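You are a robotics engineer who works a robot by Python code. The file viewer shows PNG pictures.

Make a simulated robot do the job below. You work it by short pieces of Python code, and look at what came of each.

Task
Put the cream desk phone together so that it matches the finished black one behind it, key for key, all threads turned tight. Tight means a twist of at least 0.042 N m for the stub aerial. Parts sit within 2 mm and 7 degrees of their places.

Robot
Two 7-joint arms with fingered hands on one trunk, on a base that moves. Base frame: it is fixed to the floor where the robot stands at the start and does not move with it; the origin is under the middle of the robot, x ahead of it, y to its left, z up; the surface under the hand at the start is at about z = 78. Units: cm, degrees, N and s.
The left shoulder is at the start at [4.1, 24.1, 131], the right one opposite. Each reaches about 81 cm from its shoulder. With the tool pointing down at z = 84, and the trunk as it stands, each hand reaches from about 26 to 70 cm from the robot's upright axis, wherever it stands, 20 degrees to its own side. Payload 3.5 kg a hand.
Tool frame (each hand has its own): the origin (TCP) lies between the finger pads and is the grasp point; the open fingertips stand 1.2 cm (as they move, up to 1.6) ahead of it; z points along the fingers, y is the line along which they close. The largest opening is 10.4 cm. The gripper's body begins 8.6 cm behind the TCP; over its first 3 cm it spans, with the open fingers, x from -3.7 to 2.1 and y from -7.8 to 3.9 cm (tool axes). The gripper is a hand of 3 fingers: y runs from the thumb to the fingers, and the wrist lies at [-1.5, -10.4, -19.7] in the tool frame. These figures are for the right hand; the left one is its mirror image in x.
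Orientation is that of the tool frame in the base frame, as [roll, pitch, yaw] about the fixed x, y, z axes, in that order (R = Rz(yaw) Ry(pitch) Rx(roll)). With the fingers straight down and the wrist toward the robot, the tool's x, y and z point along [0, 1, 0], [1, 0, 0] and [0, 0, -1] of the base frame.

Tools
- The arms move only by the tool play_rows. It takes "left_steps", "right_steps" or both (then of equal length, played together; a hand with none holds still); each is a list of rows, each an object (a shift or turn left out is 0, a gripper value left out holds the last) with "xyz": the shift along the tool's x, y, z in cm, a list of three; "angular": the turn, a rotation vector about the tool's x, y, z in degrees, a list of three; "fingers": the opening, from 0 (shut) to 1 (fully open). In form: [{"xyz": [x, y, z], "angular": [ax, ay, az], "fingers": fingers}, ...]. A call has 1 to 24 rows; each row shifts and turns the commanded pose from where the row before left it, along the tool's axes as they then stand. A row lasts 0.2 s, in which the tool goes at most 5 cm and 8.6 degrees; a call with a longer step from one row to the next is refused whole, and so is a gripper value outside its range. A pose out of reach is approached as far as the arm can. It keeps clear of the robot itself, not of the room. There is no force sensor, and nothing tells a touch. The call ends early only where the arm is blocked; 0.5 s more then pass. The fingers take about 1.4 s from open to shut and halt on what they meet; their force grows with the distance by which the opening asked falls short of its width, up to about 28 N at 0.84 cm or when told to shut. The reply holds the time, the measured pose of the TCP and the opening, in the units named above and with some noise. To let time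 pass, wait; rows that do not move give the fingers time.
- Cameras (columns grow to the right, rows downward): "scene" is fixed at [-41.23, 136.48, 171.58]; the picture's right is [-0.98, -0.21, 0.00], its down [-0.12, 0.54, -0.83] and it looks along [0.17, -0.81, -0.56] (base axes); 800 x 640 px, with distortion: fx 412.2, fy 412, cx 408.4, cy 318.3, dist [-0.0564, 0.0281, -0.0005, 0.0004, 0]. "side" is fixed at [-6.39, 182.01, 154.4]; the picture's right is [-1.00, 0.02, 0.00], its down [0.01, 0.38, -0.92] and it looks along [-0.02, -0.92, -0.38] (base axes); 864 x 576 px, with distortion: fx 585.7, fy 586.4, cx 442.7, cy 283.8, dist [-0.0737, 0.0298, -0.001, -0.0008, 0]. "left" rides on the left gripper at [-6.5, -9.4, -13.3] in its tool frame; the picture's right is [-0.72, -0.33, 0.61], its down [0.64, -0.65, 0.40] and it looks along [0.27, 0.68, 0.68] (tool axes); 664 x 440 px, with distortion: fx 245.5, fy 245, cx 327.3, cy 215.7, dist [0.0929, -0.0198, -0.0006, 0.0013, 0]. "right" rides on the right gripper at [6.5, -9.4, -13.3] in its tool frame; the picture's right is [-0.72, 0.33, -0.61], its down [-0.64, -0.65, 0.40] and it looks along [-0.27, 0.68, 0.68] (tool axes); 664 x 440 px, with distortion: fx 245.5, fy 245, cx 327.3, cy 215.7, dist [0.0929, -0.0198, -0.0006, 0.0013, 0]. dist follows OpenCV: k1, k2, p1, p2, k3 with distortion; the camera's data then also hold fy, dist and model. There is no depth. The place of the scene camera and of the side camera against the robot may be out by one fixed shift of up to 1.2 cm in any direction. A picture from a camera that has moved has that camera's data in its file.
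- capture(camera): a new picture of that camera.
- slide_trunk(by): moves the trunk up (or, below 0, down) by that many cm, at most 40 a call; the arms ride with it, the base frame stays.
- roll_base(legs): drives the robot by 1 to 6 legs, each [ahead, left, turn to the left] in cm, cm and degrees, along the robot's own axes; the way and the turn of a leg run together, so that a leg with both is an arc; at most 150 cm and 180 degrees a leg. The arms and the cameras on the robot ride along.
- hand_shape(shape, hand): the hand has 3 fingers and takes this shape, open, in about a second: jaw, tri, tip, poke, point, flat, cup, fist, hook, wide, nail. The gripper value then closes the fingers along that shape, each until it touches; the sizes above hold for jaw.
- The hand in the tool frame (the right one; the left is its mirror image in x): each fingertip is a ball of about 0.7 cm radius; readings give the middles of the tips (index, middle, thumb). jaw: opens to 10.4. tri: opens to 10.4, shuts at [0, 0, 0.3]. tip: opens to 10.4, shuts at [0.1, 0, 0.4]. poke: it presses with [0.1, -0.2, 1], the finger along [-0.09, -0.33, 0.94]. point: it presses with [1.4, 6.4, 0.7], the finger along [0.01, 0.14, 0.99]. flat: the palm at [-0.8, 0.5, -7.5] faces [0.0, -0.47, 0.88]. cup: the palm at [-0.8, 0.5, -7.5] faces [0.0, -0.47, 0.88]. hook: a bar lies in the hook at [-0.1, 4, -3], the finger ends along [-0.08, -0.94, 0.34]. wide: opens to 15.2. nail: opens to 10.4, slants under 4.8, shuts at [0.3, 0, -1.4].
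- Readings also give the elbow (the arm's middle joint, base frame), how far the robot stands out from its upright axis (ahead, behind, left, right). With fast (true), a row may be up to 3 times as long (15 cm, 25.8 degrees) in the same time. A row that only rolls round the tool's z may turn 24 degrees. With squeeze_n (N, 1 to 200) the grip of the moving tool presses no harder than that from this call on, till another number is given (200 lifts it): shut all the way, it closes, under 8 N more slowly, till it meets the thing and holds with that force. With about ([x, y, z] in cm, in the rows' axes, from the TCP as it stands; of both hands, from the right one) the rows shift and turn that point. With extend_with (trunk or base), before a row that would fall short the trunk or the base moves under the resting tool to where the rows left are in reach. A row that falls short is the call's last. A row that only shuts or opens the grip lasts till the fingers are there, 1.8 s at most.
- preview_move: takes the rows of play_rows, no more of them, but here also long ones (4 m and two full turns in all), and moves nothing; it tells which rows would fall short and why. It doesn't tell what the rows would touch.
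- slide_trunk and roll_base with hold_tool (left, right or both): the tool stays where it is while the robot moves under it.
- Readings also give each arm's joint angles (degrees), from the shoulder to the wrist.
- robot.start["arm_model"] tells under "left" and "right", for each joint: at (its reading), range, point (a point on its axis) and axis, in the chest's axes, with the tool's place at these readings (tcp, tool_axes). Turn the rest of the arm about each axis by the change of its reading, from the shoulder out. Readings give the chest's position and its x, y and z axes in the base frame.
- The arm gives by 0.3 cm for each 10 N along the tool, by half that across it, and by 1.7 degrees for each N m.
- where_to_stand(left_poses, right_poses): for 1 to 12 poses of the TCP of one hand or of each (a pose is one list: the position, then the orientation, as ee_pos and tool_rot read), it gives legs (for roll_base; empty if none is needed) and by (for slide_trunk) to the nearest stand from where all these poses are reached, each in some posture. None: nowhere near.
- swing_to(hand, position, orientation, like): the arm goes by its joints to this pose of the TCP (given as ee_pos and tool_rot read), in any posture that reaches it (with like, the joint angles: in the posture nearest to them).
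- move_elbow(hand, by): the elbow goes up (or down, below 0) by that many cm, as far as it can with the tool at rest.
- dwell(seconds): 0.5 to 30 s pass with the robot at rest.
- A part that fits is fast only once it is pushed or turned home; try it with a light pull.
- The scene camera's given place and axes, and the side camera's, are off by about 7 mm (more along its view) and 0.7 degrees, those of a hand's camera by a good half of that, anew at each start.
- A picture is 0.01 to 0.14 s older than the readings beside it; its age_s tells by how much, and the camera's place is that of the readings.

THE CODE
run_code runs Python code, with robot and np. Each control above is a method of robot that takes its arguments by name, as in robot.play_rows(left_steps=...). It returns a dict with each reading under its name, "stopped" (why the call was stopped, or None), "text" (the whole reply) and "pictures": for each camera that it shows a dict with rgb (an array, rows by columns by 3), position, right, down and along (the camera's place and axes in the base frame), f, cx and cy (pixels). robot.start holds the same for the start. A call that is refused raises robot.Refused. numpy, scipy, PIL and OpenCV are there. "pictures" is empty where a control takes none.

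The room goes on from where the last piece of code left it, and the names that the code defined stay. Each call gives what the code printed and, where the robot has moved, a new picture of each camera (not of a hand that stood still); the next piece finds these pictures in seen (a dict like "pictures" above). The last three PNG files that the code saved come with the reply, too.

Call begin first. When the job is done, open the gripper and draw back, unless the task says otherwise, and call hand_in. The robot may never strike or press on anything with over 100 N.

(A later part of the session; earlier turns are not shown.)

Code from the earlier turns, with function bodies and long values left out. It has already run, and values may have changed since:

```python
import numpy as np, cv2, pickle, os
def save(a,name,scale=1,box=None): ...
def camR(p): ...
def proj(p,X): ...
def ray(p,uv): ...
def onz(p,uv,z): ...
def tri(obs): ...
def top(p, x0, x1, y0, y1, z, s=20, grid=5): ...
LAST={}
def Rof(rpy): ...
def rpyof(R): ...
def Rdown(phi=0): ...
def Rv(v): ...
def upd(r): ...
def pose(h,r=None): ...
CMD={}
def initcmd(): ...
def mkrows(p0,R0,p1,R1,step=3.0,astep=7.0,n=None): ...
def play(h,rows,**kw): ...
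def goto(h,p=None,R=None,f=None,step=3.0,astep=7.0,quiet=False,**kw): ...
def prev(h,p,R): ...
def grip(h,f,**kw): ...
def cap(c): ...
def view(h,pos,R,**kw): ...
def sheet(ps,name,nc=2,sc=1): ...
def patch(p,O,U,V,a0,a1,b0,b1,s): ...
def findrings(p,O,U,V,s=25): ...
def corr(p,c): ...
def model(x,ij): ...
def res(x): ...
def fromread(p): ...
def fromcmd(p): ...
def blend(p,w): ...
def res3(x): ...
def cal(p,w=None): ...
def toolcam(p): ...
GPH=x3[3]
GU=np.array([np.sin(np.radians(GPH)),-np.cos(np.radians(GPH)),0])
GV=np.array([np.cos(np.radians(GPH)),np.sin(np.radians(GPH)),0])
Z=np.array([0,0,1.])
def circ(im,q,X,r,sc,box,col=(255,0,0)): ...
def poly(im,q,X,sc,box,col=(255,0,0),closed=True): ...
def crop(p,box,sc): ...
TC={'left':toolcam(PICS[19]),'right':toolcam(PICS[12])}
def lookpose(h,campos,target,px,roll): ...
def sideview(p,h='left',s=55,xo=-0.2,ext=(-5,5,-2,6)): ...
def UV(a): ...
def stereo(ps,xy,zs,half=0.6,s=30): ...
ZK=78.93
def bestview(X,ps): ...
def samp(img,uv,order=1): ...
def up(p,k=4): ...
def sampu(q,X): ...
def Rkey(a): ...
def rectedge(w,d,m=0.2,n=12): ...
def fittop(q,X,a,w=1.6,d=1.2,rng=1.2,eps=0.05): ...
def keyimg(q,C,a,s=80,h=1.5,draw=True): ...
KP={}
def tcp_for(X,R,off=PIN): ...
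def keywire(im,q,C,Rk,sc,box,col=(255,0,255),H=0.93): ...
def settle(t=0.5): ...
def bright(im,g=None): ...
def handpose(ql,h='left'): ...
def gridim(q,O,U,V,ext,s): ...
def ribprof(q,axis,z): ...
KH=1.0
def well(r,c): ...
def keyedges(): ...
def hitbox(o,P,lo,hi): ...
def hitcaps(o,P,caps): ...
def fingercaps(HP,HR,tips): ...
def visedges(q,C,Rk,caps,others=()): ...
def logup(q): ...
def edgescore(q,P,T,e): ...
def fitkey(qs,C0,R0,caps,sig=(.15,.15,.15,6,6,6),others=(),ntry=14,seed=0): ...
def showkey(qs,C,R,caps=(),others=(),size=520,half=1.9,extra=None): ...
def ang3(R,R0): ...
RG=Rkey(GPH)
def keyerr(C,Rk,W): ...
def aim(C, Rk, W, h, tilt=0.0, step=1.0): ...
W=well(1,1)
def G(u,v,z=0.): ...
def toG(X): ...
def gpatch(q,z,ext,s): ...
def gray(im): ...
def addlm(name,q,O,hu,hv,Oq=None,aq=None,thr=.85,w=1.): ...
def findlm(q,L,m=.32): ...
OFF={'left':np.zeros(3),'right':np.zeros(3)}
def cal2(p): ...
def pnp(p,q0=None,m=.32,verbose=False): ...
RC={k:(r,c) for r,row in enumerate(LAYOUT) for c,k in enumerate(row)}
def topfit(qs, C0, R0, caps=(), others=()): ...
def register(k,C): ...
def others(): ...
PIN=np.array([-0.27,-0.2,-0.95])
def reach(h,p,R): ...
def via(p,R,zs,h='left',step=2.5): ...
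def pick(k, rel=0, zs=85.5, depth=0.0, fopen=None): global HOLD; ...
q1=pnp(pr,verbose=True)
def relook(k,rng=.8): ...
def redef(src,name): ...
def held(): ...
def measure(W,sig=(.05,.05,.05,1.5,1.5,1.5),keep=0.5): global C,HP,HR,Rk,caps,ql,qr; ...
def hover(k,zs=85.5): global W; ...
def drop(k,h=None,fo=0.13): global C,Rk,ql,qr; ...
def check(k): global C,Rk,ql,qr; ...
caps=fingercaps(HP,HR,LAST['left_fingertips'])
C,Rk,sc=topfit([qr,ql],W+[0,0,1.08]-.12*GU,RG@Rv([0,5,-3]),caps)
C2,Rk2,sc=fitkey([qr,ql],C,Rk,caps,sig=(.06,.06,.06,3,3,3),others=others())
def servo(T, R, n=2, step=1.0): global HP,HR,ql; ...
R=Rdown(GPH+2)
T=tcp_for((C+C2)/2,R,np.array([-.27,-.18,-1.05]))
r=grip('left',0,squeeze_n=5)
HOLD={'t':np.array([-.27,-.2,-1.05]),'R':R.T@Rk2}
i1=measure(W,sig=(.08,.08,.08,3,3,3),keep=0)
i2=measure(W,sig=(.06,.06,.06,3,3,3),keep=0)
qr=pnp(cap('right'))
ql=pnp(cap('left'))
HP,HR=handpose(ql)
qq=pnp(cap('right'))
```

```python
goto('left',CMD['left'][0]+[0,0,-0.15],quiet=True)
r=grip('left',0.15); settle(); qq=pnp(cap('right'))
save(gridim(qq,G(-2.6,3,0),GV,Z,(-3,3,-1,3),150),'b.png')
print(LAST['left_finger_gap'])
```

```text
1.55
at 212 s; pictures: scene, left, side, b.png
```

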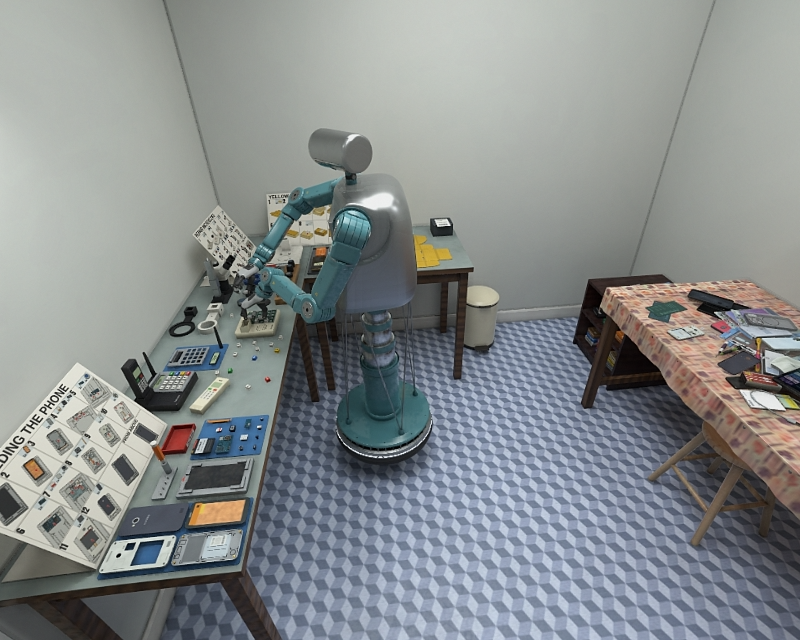

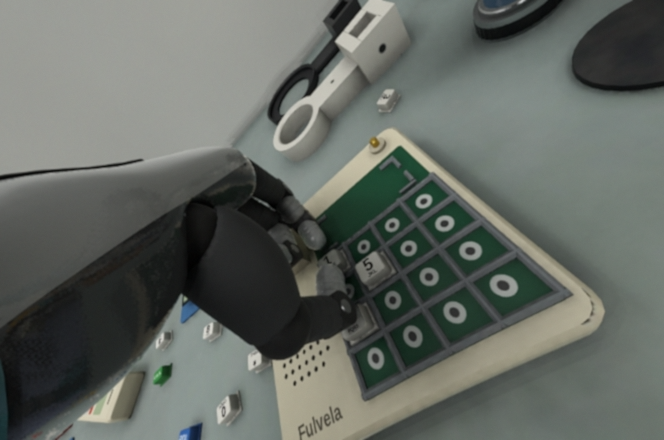

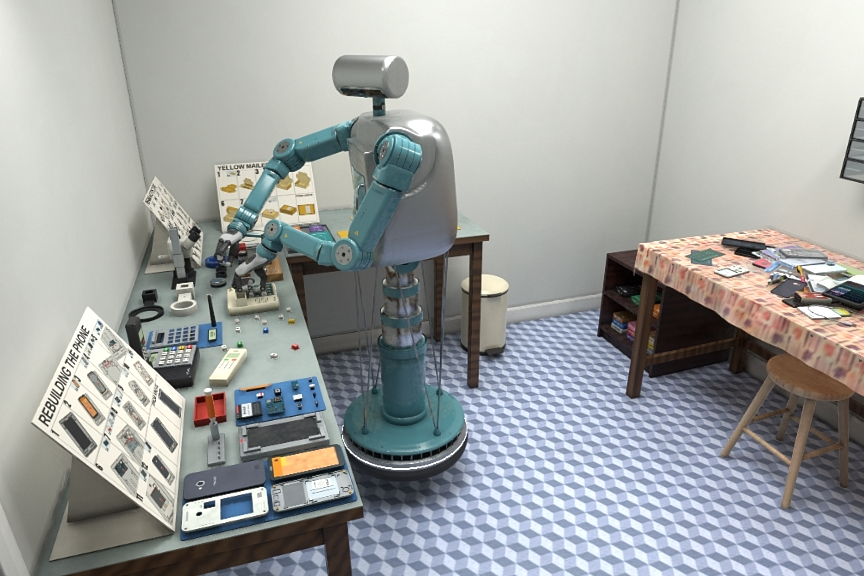

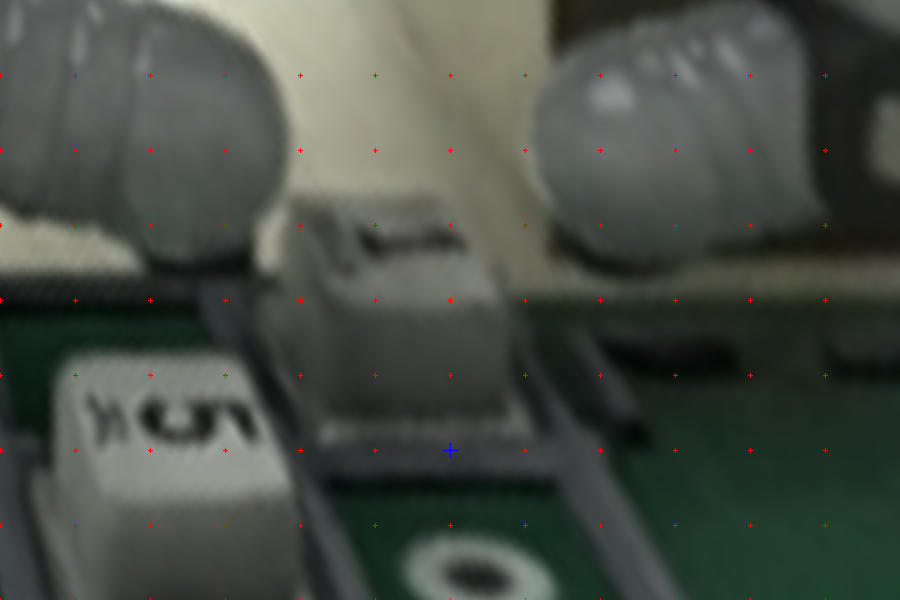

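```python
goto('left',CMD['left'][0]+[0,0,1.2],step=.6,quiet=True); goto('left',CMD['left'][0]+[0,0,3]-1.5*GU,step=1.5,quiet=True)
sheet(check('1'),'a.png'); HP,HR=handpose(ql); print(HP-CMD['left'][0], qr['position']-q1['position'])
```

```text
SEATED 1 [ 0.035 -0.02   1.031] [-0.406  1.545  0.414] 113
[-0.061 -0.08  -0.078] [-0.02   0.001  0.008]
at 214 s; pictures: scene, left, side, a.png
```

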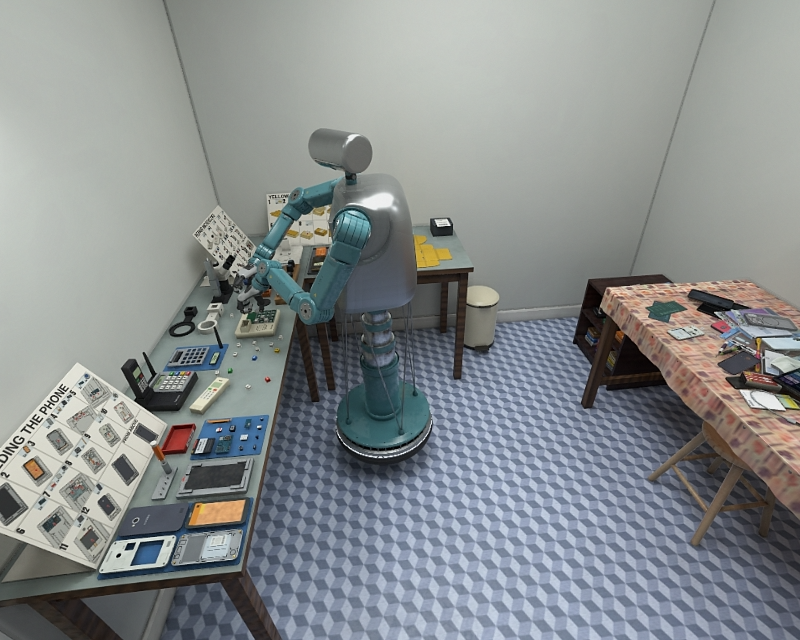

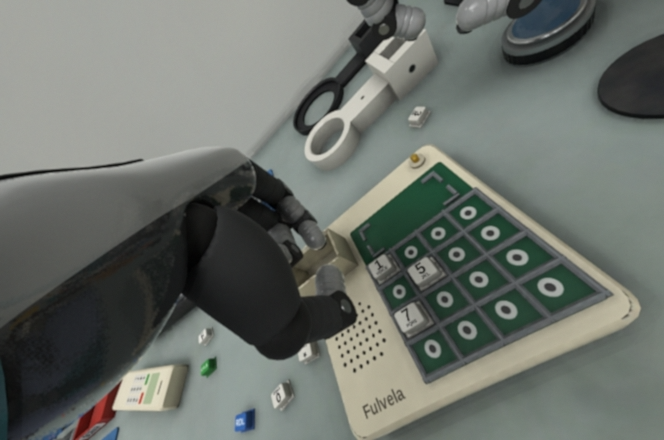

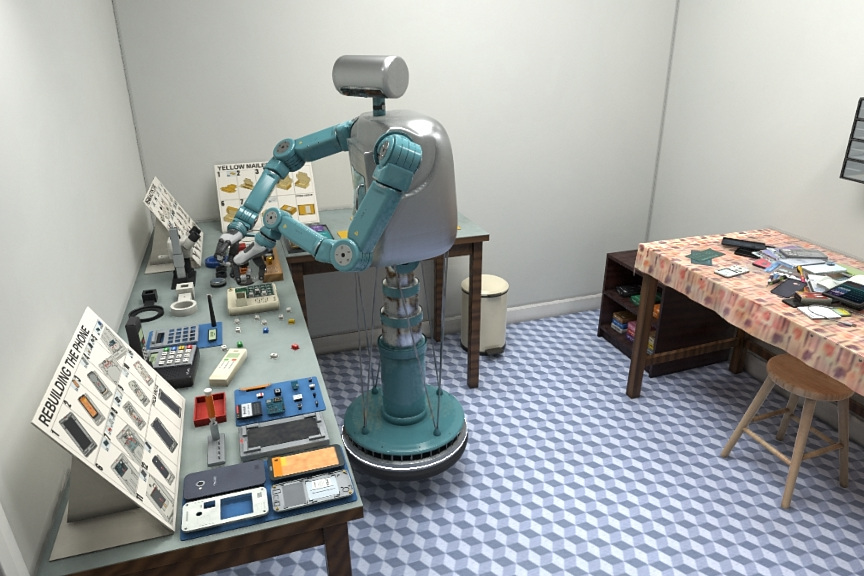

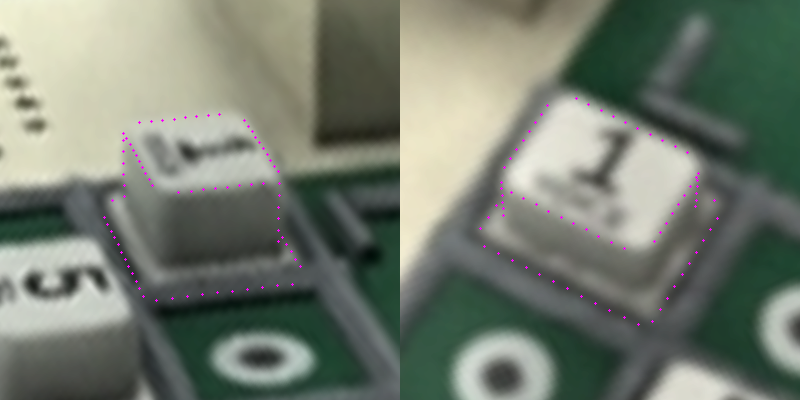

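```python
goto('left',[39,28,86],Rdown(10),quiet=True)
for xy in ([33,34],[38,38],[44.7,25.2],[48.8,43.6],[29.7,43],[34,48]):
    ok=[]
    for ph in (-120,-100,-80,-60,60,80,100,120):
        p0,R0=CMD['left']; t=robot.preview_move(left_steps=mkrows(p0,R0,np.array(xy+[78.]),Rdown(ph),n=16))['text']
        if 'every row is in reach' in t: ok.append(ph)
    print(xy,ok)
print(LAST['left_joint angles'])
```

```text
[33, 34] [-120, -100, -80, -60, 60, 80, 100, 120]
[38, 38] [-120, -100, -80, -60, 60, 80, 100, 120]
[44.7, 25.2] [-120, -100, -80, -60, 60, 80, 100, 120]
[48.8, 43.6] [60, 80, 100]
[29.7, 43] [-120, -100, -80, -60, 60, 80, 100, 120]
[34, 48] [-120, -100, -80, -60, 60, 80, 100, 120]
[17.0, 29.9, -38.0, 119.4, 8.8, -78.8, 39.3]
at 216 s; pictures: scene, left, side
```

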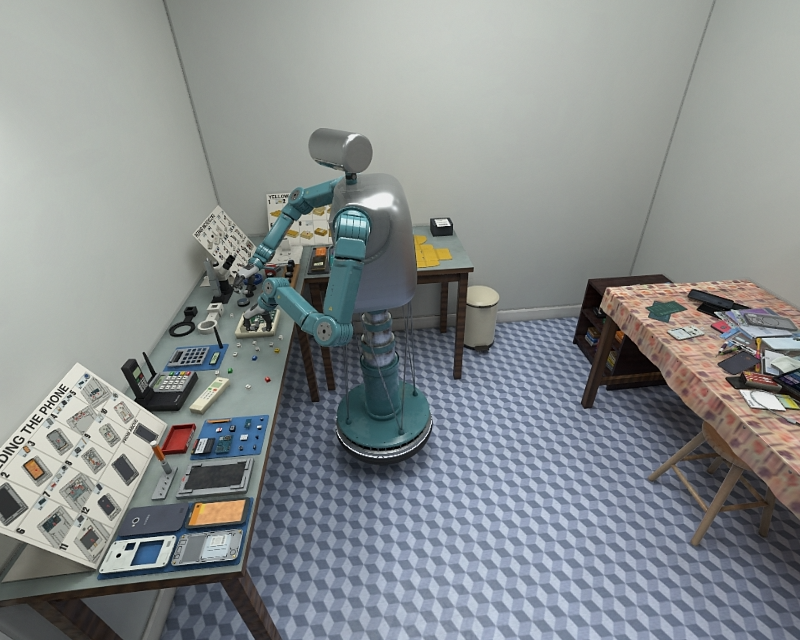

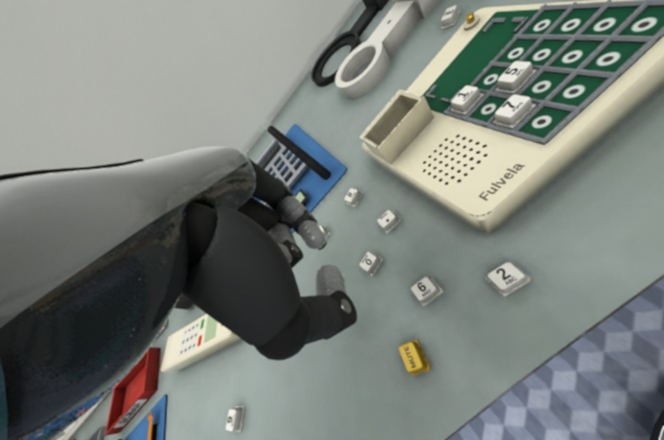

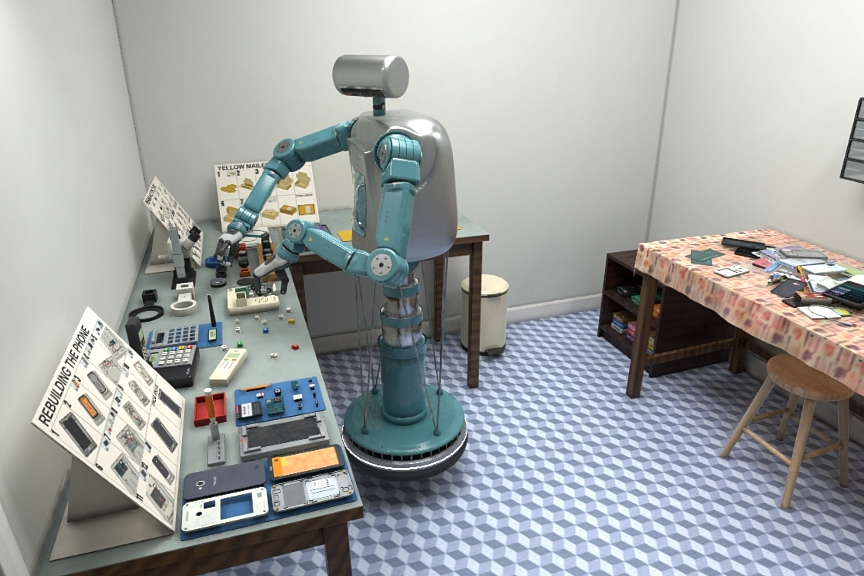

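```python
def phiof(R): return np.degrees(np.arctan2(R[1,1],R[0,1]))
def via(p,R,zs,h='left',step=2.5):
    P0,R0=CMD[h]; p=np.array(p,float)
    if P0[2]<zs-.3: goto(h,[P0[0],P0[1],zs],step=1.5,quiet=True)
    top_=np.array([p[0],p[1],max(zs,p[2])])
    if abs(phiof(R)-phiof(R0))>130:
        goto(h,(CMD[h][0]+top_)/2,Rdown((phiof(R)+phiof(R0))/2),step=step,quiet=True)
    reach(h,top_,R); goto(h,top_,R,step=step,quiet=True)
    if p[2]<zs: reach(h,p,R); goto(h,p,R,step=1.5,quiet=True)
def setdown(k,xy,ph,zs=80.5):
    held(); R=Rdown(ph); T=tcp_for([xy[0],xy[1],ZK+.03],R,np.array([-.27,-.2,-1.0]))-OFF['left']
    via(T+[0,0,1],R,zs,step=1.5); held(); goto('left',T,R,step=.5,quiet=True); settle(); grip('left',0.19)
    goto('left',T+[0,0,1.2],step=.6,quiet=True); goto('left',T+[0,0,2.8]+R@[1.5,0,0],quiet=True); settle()
    Rk=R@HOLD['R']; a=np.degrees(np.arctan2(Rk[1,1],Rk[0,1])); q=cal2(cap('left'))
    C,a2,sc=fittop(q,[xy[0],xy[1],ZK],a,rng=.6); print(k,'put at',C,round(a2,1),'expected',round(a,1),round(sc)); KP[k]=(C,a2)
    return [keyimg(q,C,a2,s=520/3)]
i1=pick('*',rel=180,zs=84,depth=.2)
sheet(i1+setdown('*',(35,37.5),-105),'a.png',4,.75)
```

```text
* seen [-0.028 -0.166  0.   ] 0.9 45
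read-cmd [-0.094 -0.268  0.03 ] gap 0.73 0.65 [[-0.4, 0.97, -1.3], [0.85, -0.19, -5.67], [-0.24, -1.34, -1.52]]
Traceback (most recent call last):
  File "code46", line 19, in <module>
    sheet(i1+setdown('*',(35,37.5),-105),'a.png',4,.75)
             ~~~~~~~^^^^^^^^^^^^^^^^^^^^
  File "code46", line 13, in setdown
    via(T+[0,0,1],R,zs,step=1.5); held(); goto('left',T,R,step=.5,quiet=True); settle(); grip('left',0.19)
                                  ~~~~^^
RuntimeError: key lost, gap 0.01
at 229 s; pictures: scene, left, side
```

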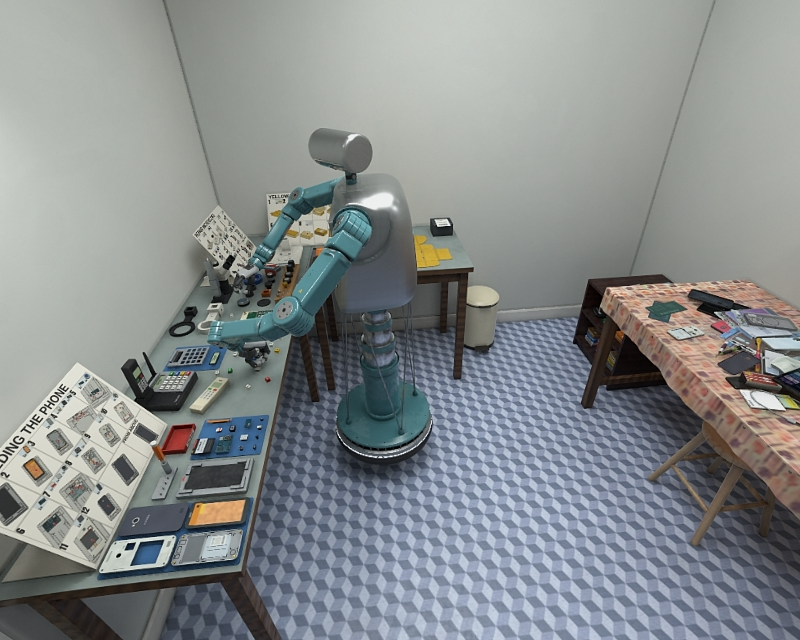

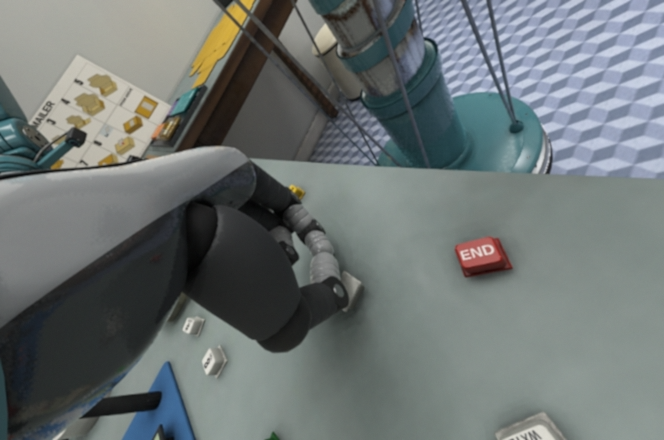

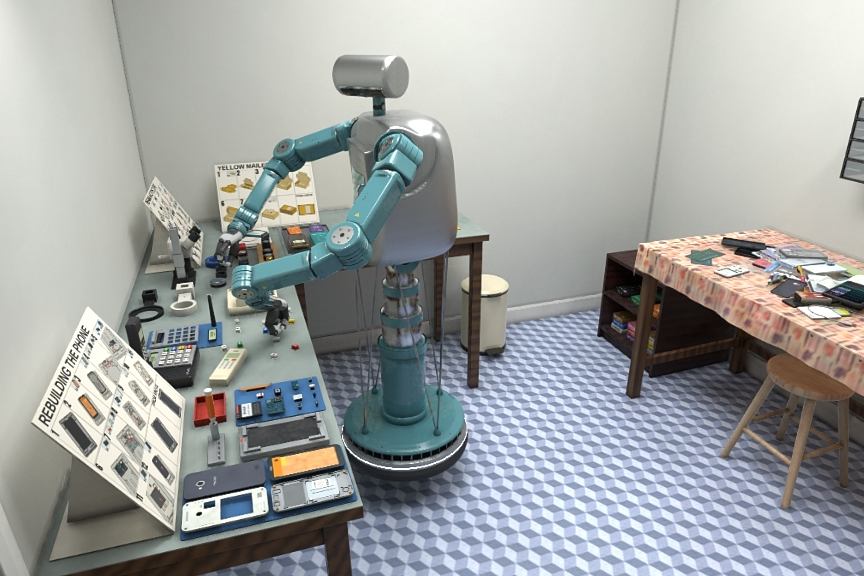

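```python
goto('left',CMD['left'][0]+[0,0,3],step=1,quiet=True); grip('left',.19)
goto('left',[37,41,84],Rdown(-20),quiet=True); settle(); q=cal2(cap('left'))
save(top(q,31,39,33.5,42.5,ZK,80,1),'a.png'); sheet(i1,'b.png',3)
```

```text
at 235 s; pictures: scene, left, side, a.png, b.png
```

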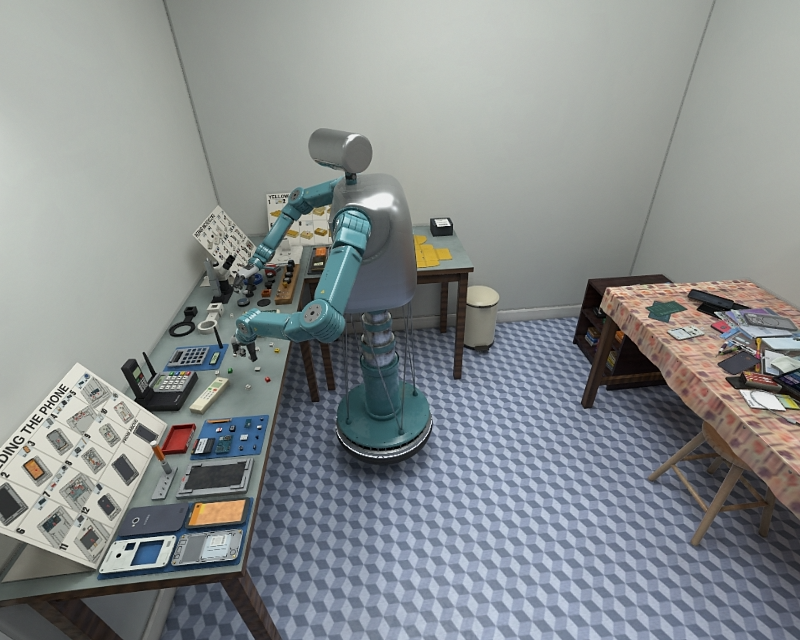

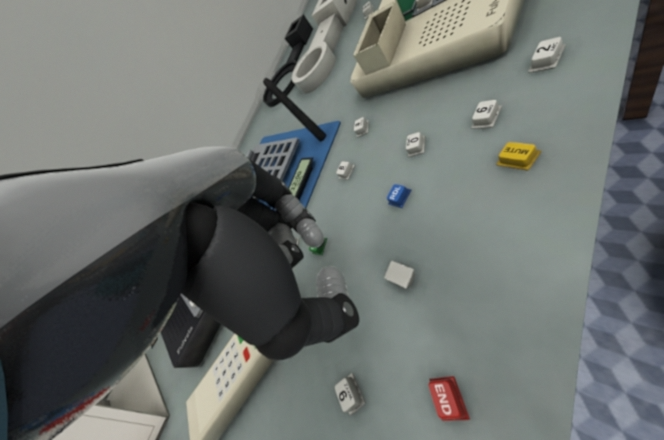

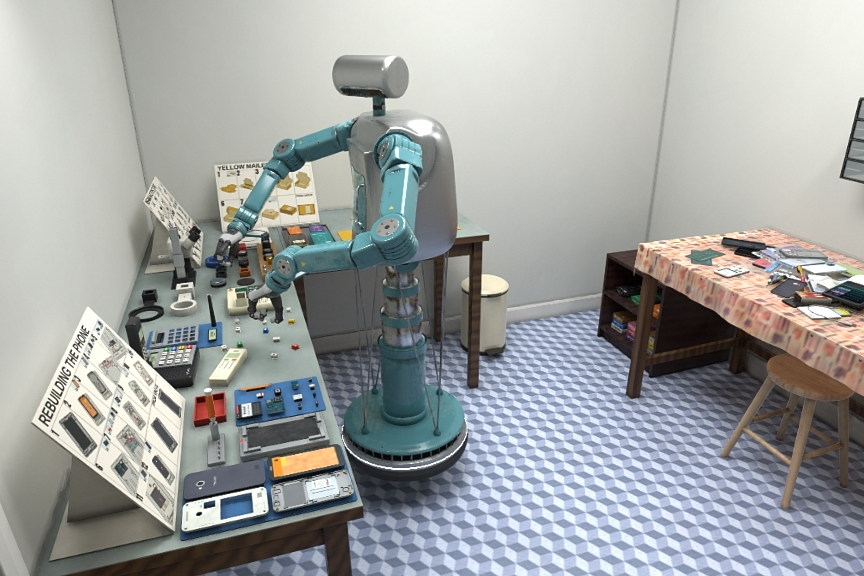

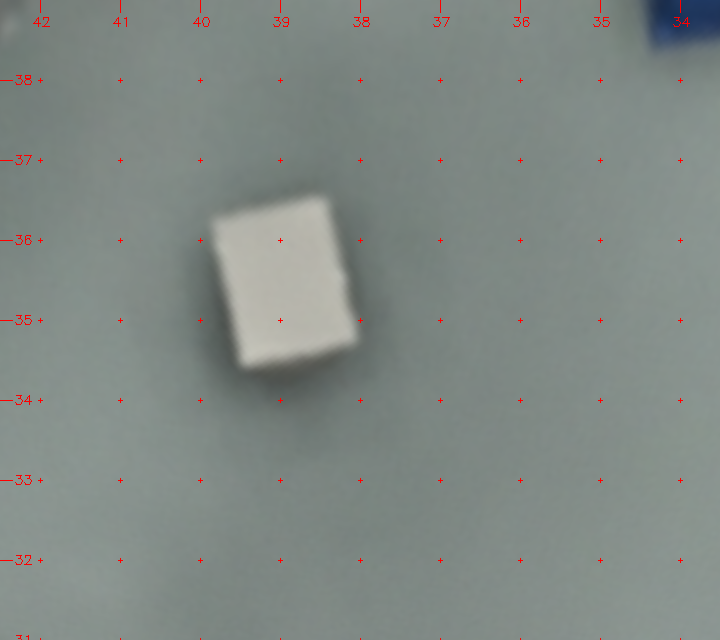

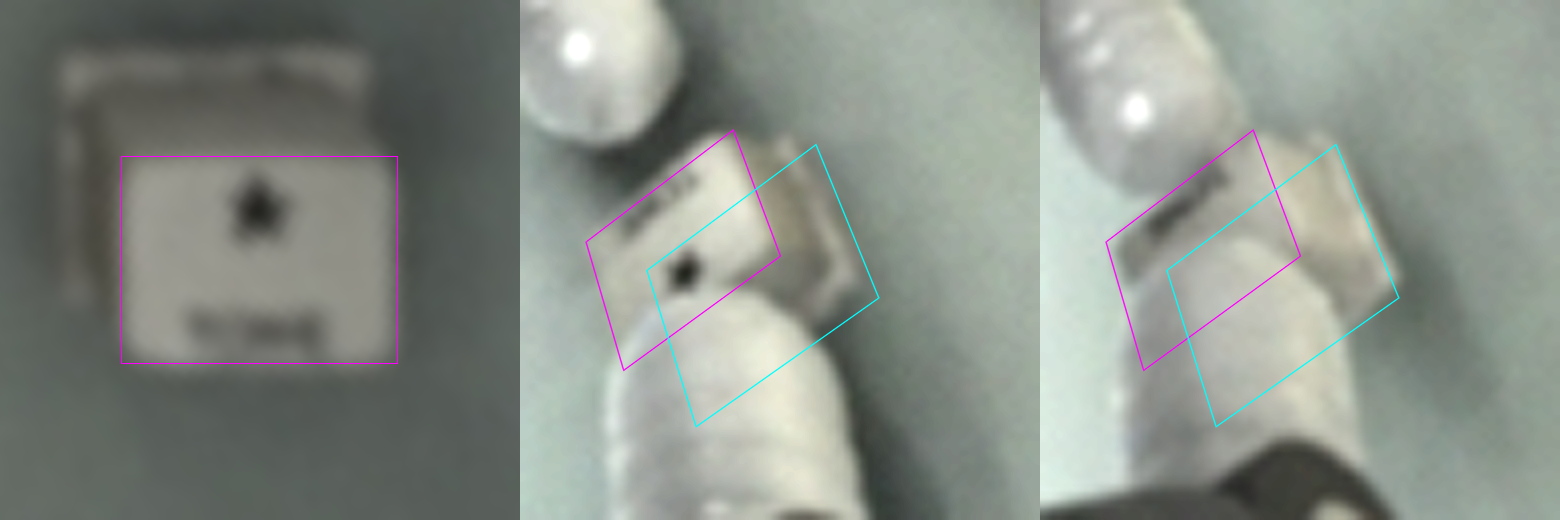

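```python
def pick(k,rel=0,zs=84,depth=0.3,fopen=None,force=2,lift=2,dyaw=2):
    global HOLD
    C,a=KP[k]; ph=(a+rel+dyaw+180)%360-180; R=Rdown(ph)
    fo=fopen or (0.19 if rel%180==0 else 0.23)
    grip('left',fo)
    T=tcp_for(C-[0,0,depth],R,PIN)-OFF['left']
    via(T+[0,0,2.7]+R@[1.5,0,0],R,zs); settle(); p=cap('left'); q=cal2(p)
    C2,a2,sc=fittop(q,C,a,rng=0.3); im0=keyimg(q,C2,a2,s=520/3); print(k,'seen',C2-C,round(a2-a,1),round(sc))
    if sc<18 or np.linalg.norm(C2-C)>.45: save(im0,'a.png'); raise RuntimeError('bad look')
    C=.75*C2+.25*C; a=(a+a2)/2; ph=(a+rel+dyaw+180)%360-180; R=Rdown(ph); T=tcp_for(C-[0,0,depth],R,PIN)-OFF['left']
    goto('left',T+[0,0,1.3],R,step=1,quiet=True); goto('left',T,R,step=.6,quiet=True); settle()
    p1=cap('left'); e=pose('left')[0]-T
    r=grip('left',0.0,squeeze_n=force); g=r['left_finger_gap']
    if g>1.75+(.4 if rel%180 else 0)-.4: r=settle(1); g=r['left_finger_gap']
    goto('left',T+[0,0,lift],step=.7,quiet=True); p2=cap('left')
    R0=R.T@Rkey(ph-rel-4)
    HOLD={'t':PIN+[.03,0,-depth],'R':R0,'k':k}
    print('read-cmd',e,'gap',g,LAST['left_finger_gap'],LAST['left_fingertips'],'t',LAST['t'])
    return [cv2.resize(im0,(520,520))]+[gripimg(p) for p in (p1,p2)]
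def intool(p):
    q=dict(p); q.update({n:TC[p['cam']][n] for n in('position','right','down','along')}); return q
def gripimg(p,sc=8):
    box=(305,230,370,295); im=bright(crop(p,box,sc)); keywire(im,intool(p),HOLD['t'],HOLD['R'],sc,box,H=1.0); return im
ims=pick('2',depth=.33,force=2,lift=.17)
for dt in (2,3,5,10,10):
    r=settle(dt); ims.append(gripimg(cap('left'))); print(r['t'],r['left_finger_gap'],r['left_fingertips'])
sheet(ims,'a.png',4,.8)
```

```text
2 seen [ 0.076 -0.028  0.   ] -0.0 40
read-cmd [-0.019 -0.318  0.03 ] gap 0.84 0.74 [[-0.29, 0.99, -1.33], [0.91, -0.36, -5.04], [-0.17, -1.43, -1.44]] t 243.2
245.2 0.74 [[-0.29, 0.99, -1.33], [0.91, -0.36, -5.04], [-0.17, -1.43, -1.44]]
248.2 0.74 [[-0.29, 0.99, -1.33], [0.91, -0.36, -5.04], [-0.17, -1.43, -1.44]]
253.2 0.74 [[-0.29, 0.99, -1.33], [0.91, -0.36, -5.04], [-0.17, -1.43, -1.44]]
263.2 0.74 [[-0.29, 0.99, -1.33], [0.91, -0.36, -5.04], [-0.17, -1.43, -1.44]]
273.2 0.74 [[-0.29, 0.99, -1.33], [0.91, -0.36, -5.04], [-0.17, -1.43, -1.44]]
at 273 s; pictures: scene, left, side, a.png
```

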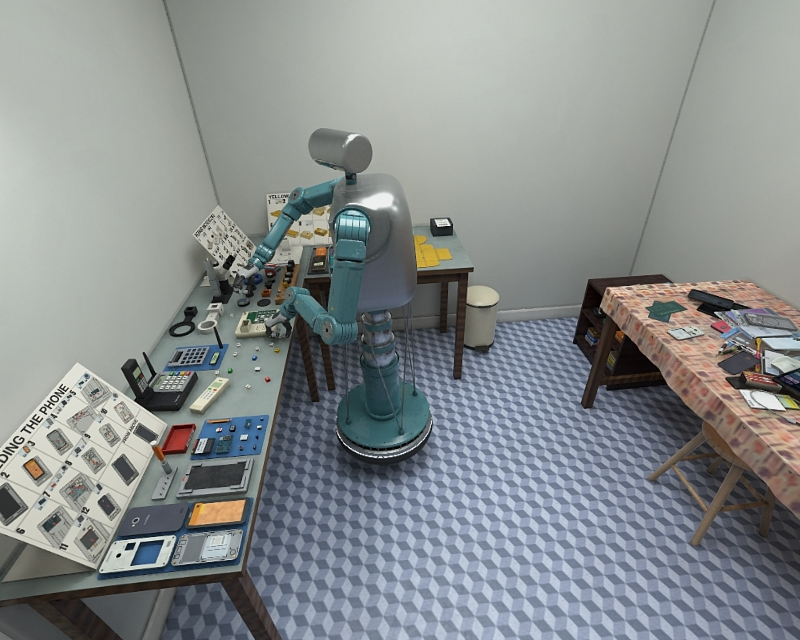

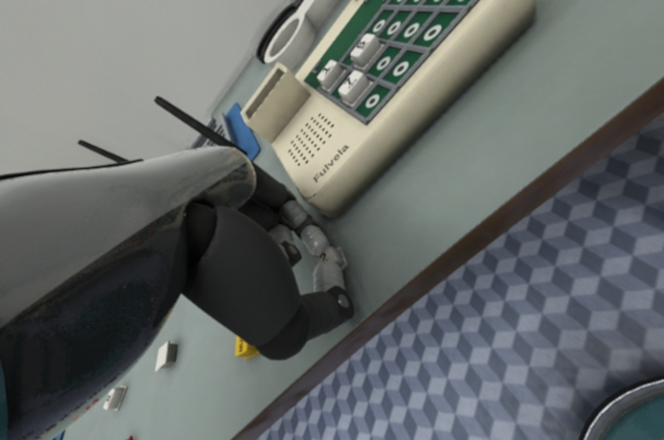

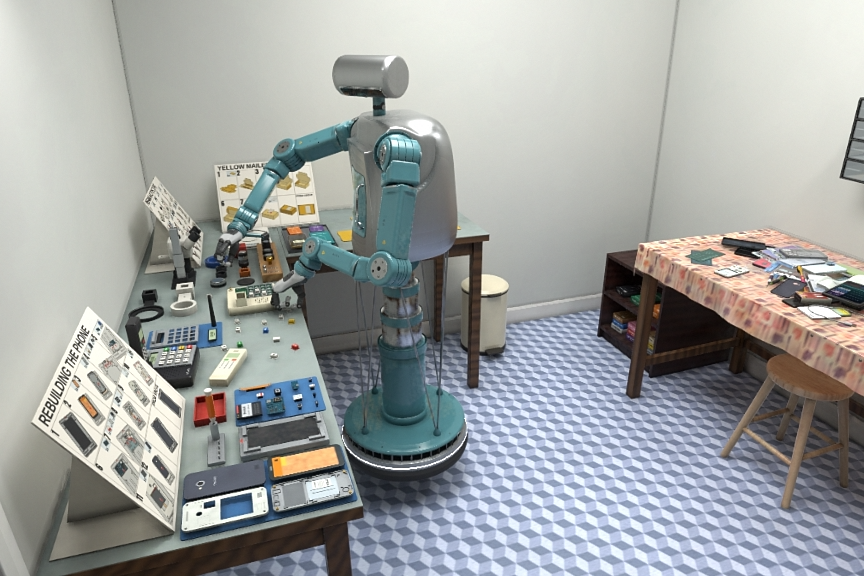

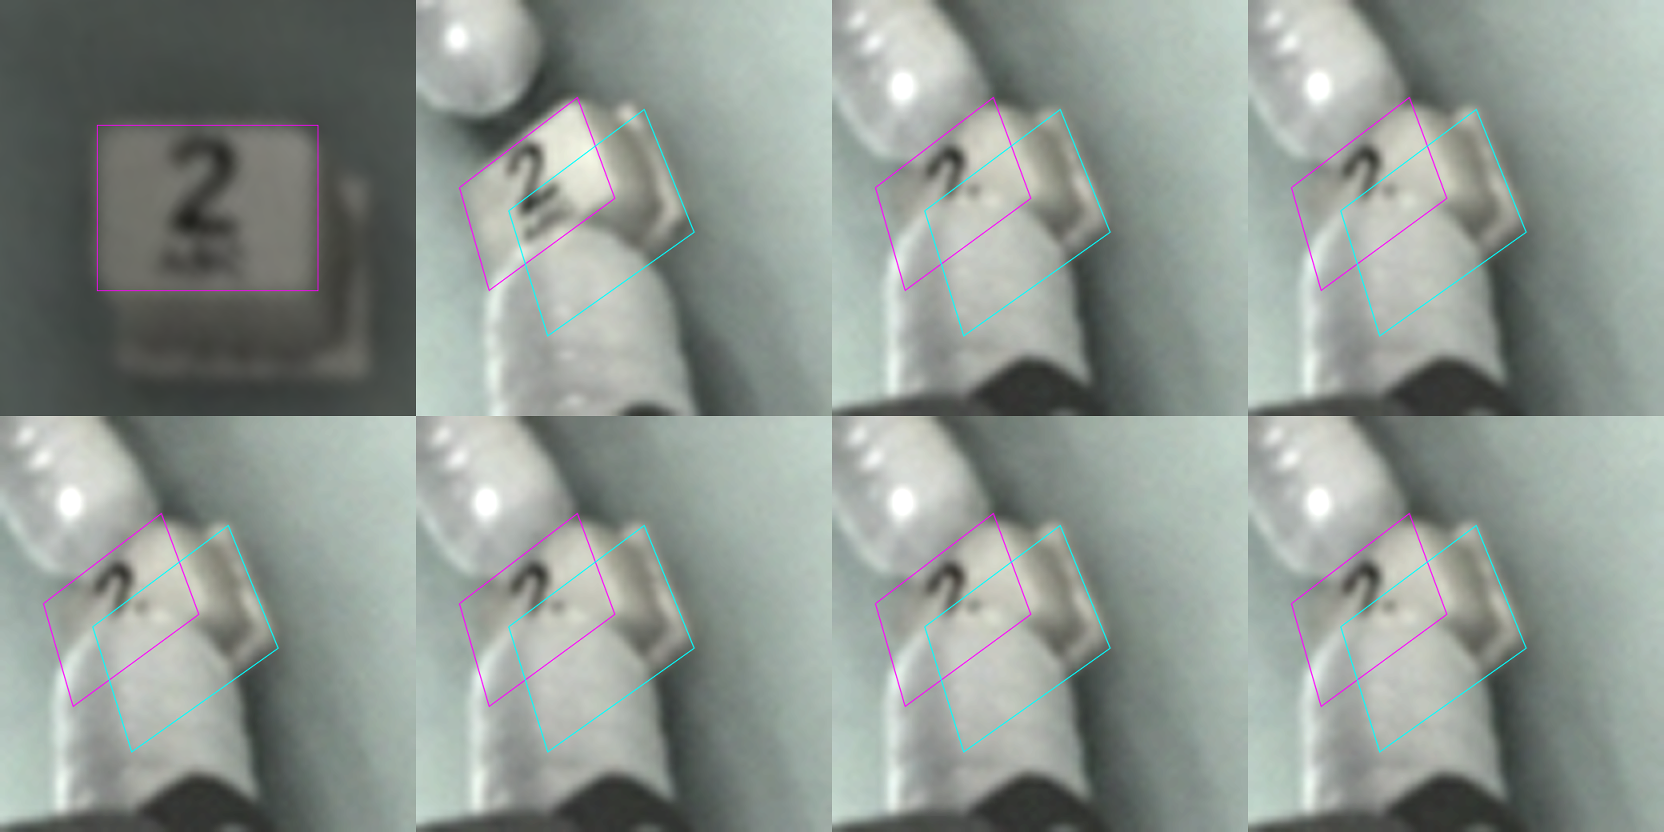

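```python
ims=[]
goto('left',CMD['left'][0]+[0,0,.4],quiet=True); ims.append(gripimg(cap('left'))); print(LAST['left_finger_gap'],LAST['left_fingertips'])
for dt in (5,15):
    r=settle(dt); ims.append(gripimg(cap('left'))); print(r['t'],r['left_finger_gap'],r['left_fingertips'])
P0_,R0_=CMD['left']
for i in range(3):
    goto('left',P0_+[-1,3,0],Rdown(40),quiet=True); goto('left',P0_+[-1,1,0],Rdown(10),quiet=True)
    ims.append(gripimg(cap('left'))); print(LAST['t'],LAST['left_finger_gap'],LAST['left_fingertips'])
sheet(ims,'a.png',3,.8)
```

```text
0.74 [[-0.29, 0.99, -1.33], [0.91, -0.36, -5.04], [-0.17, -1.43, -1.44]]
278.8 0.74 [[-0.29, 0.99, -1.33], [0.91, -0.36, -5.04], [-0.17, -1.43, -1.44]]
293.8 0.74 [[-0.29, 0.99, -1.33], [0.91, -0.36, -5.04], [-0.17, -1.43, -1.44]]
296.5 0.74 [[-0.29, 0.99, -1.33], [0.91, -0.36, -5.04], [-0.17, -1.43, -1.44]]
299.4 0.73 [[-0.29, 0.99, -1.33], [0.91, -0.36, -5.04], [-0.17, -1.43, -1.44]]
302.3 0.72 [[-0.29, 0.99, -1.33], [0.91, -0.36, -5.04], [-0.17, -1.43, -1.44]]
at 302 s; pictures: scene, left, side, a.png
```

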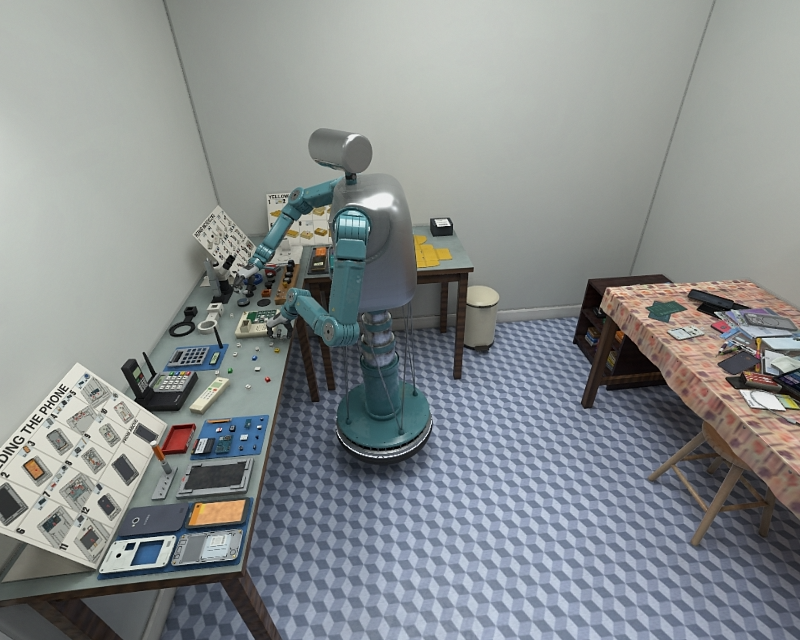

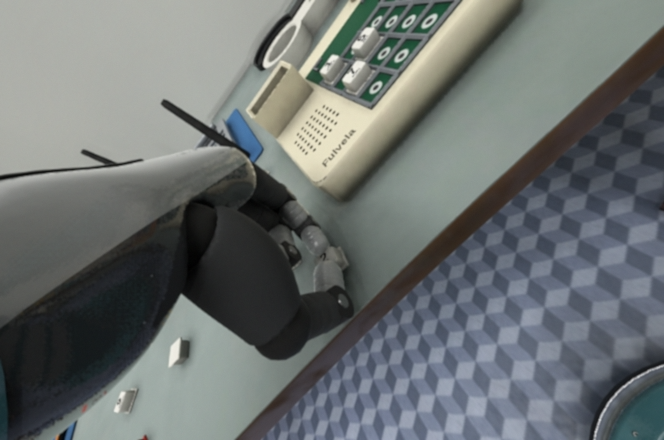

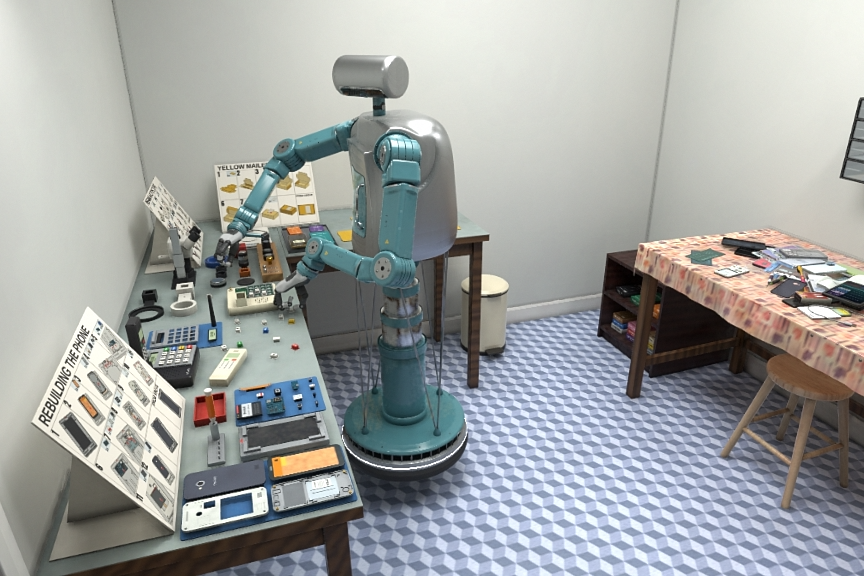

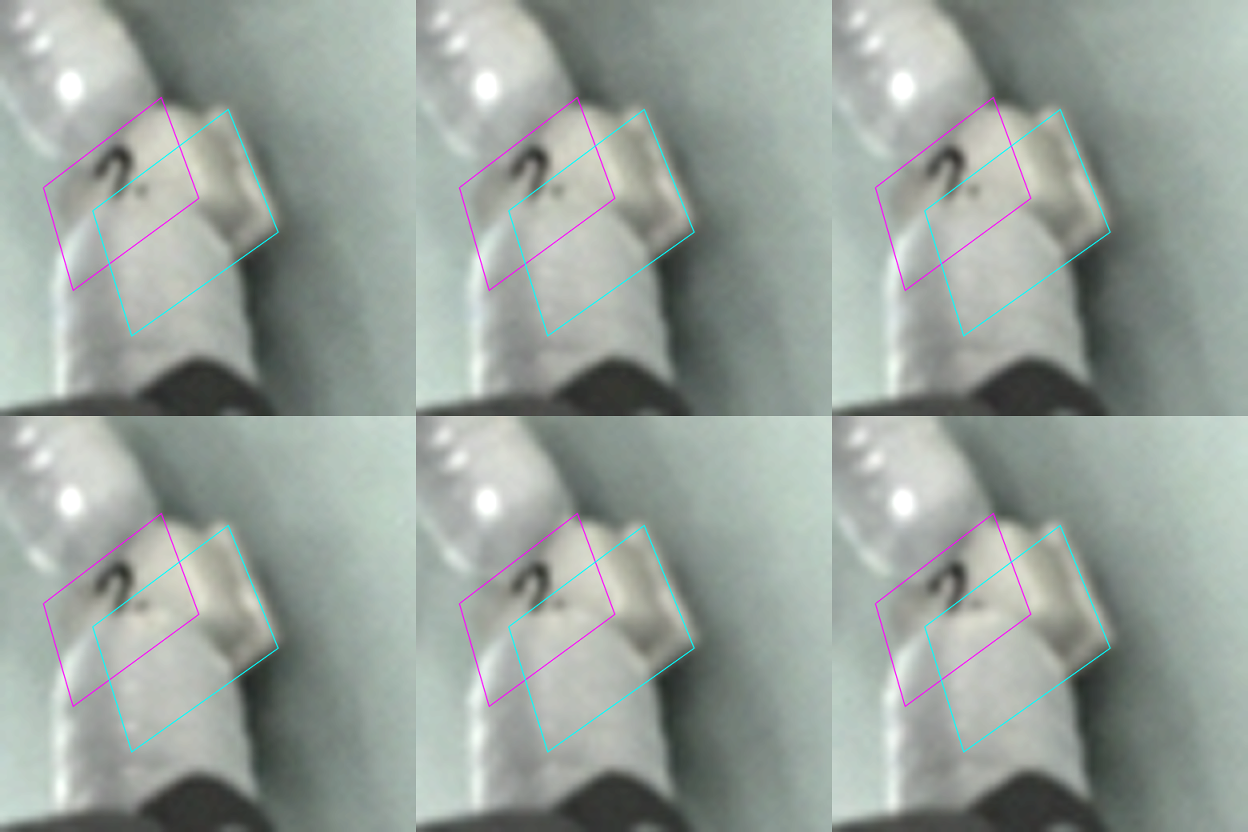

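```python
def hover(k,zs=83.9):
    global W
    held(); W=well(*RC[k]); R=Rdown(GPH+3); HOLD['t']=np.array([-.25,-.22,-1.18])
    via(tcp_for(W+[0,0,KH+2.2],R,HOLD['t'])-OFF['left'],R,zs,step=2.)
    i1=measure(W,sig=(.15,.15,.12,5,6,5),keep=0.)
    aim(C,Rk,W,0.85); i2=measure(W,sig=(.07,.07,.07,2.5,2.5,2.5),keep=.4)
    return i1+i2
sheet(hover('2'),'a.png',4)
save(gridim(qr,HP+HR@[-.5,0,0],GV,Z,(-3,3,-1,3),150),'b.png')
```

```text
in hand [-0.294 -0.138 -1.2  ] err [ 0.145 -0.037  2.213] [ 0.797  0.086 -1.306] sc 0.61 hand-cmd [-0.134 -0.213 -0.054] gap 0.72 lm 19 17
 in hand [-0.346 -0.158 -1.218] err [ 0.044 -0.014  0.867] [0.328 1.941 0.148] sc 0.61 hand-cmd [-0.111 -0.235 -0.054] gap 0.72 lm 14 15
at 308 s; pictures: scene, left, side, a.png, b.png
```

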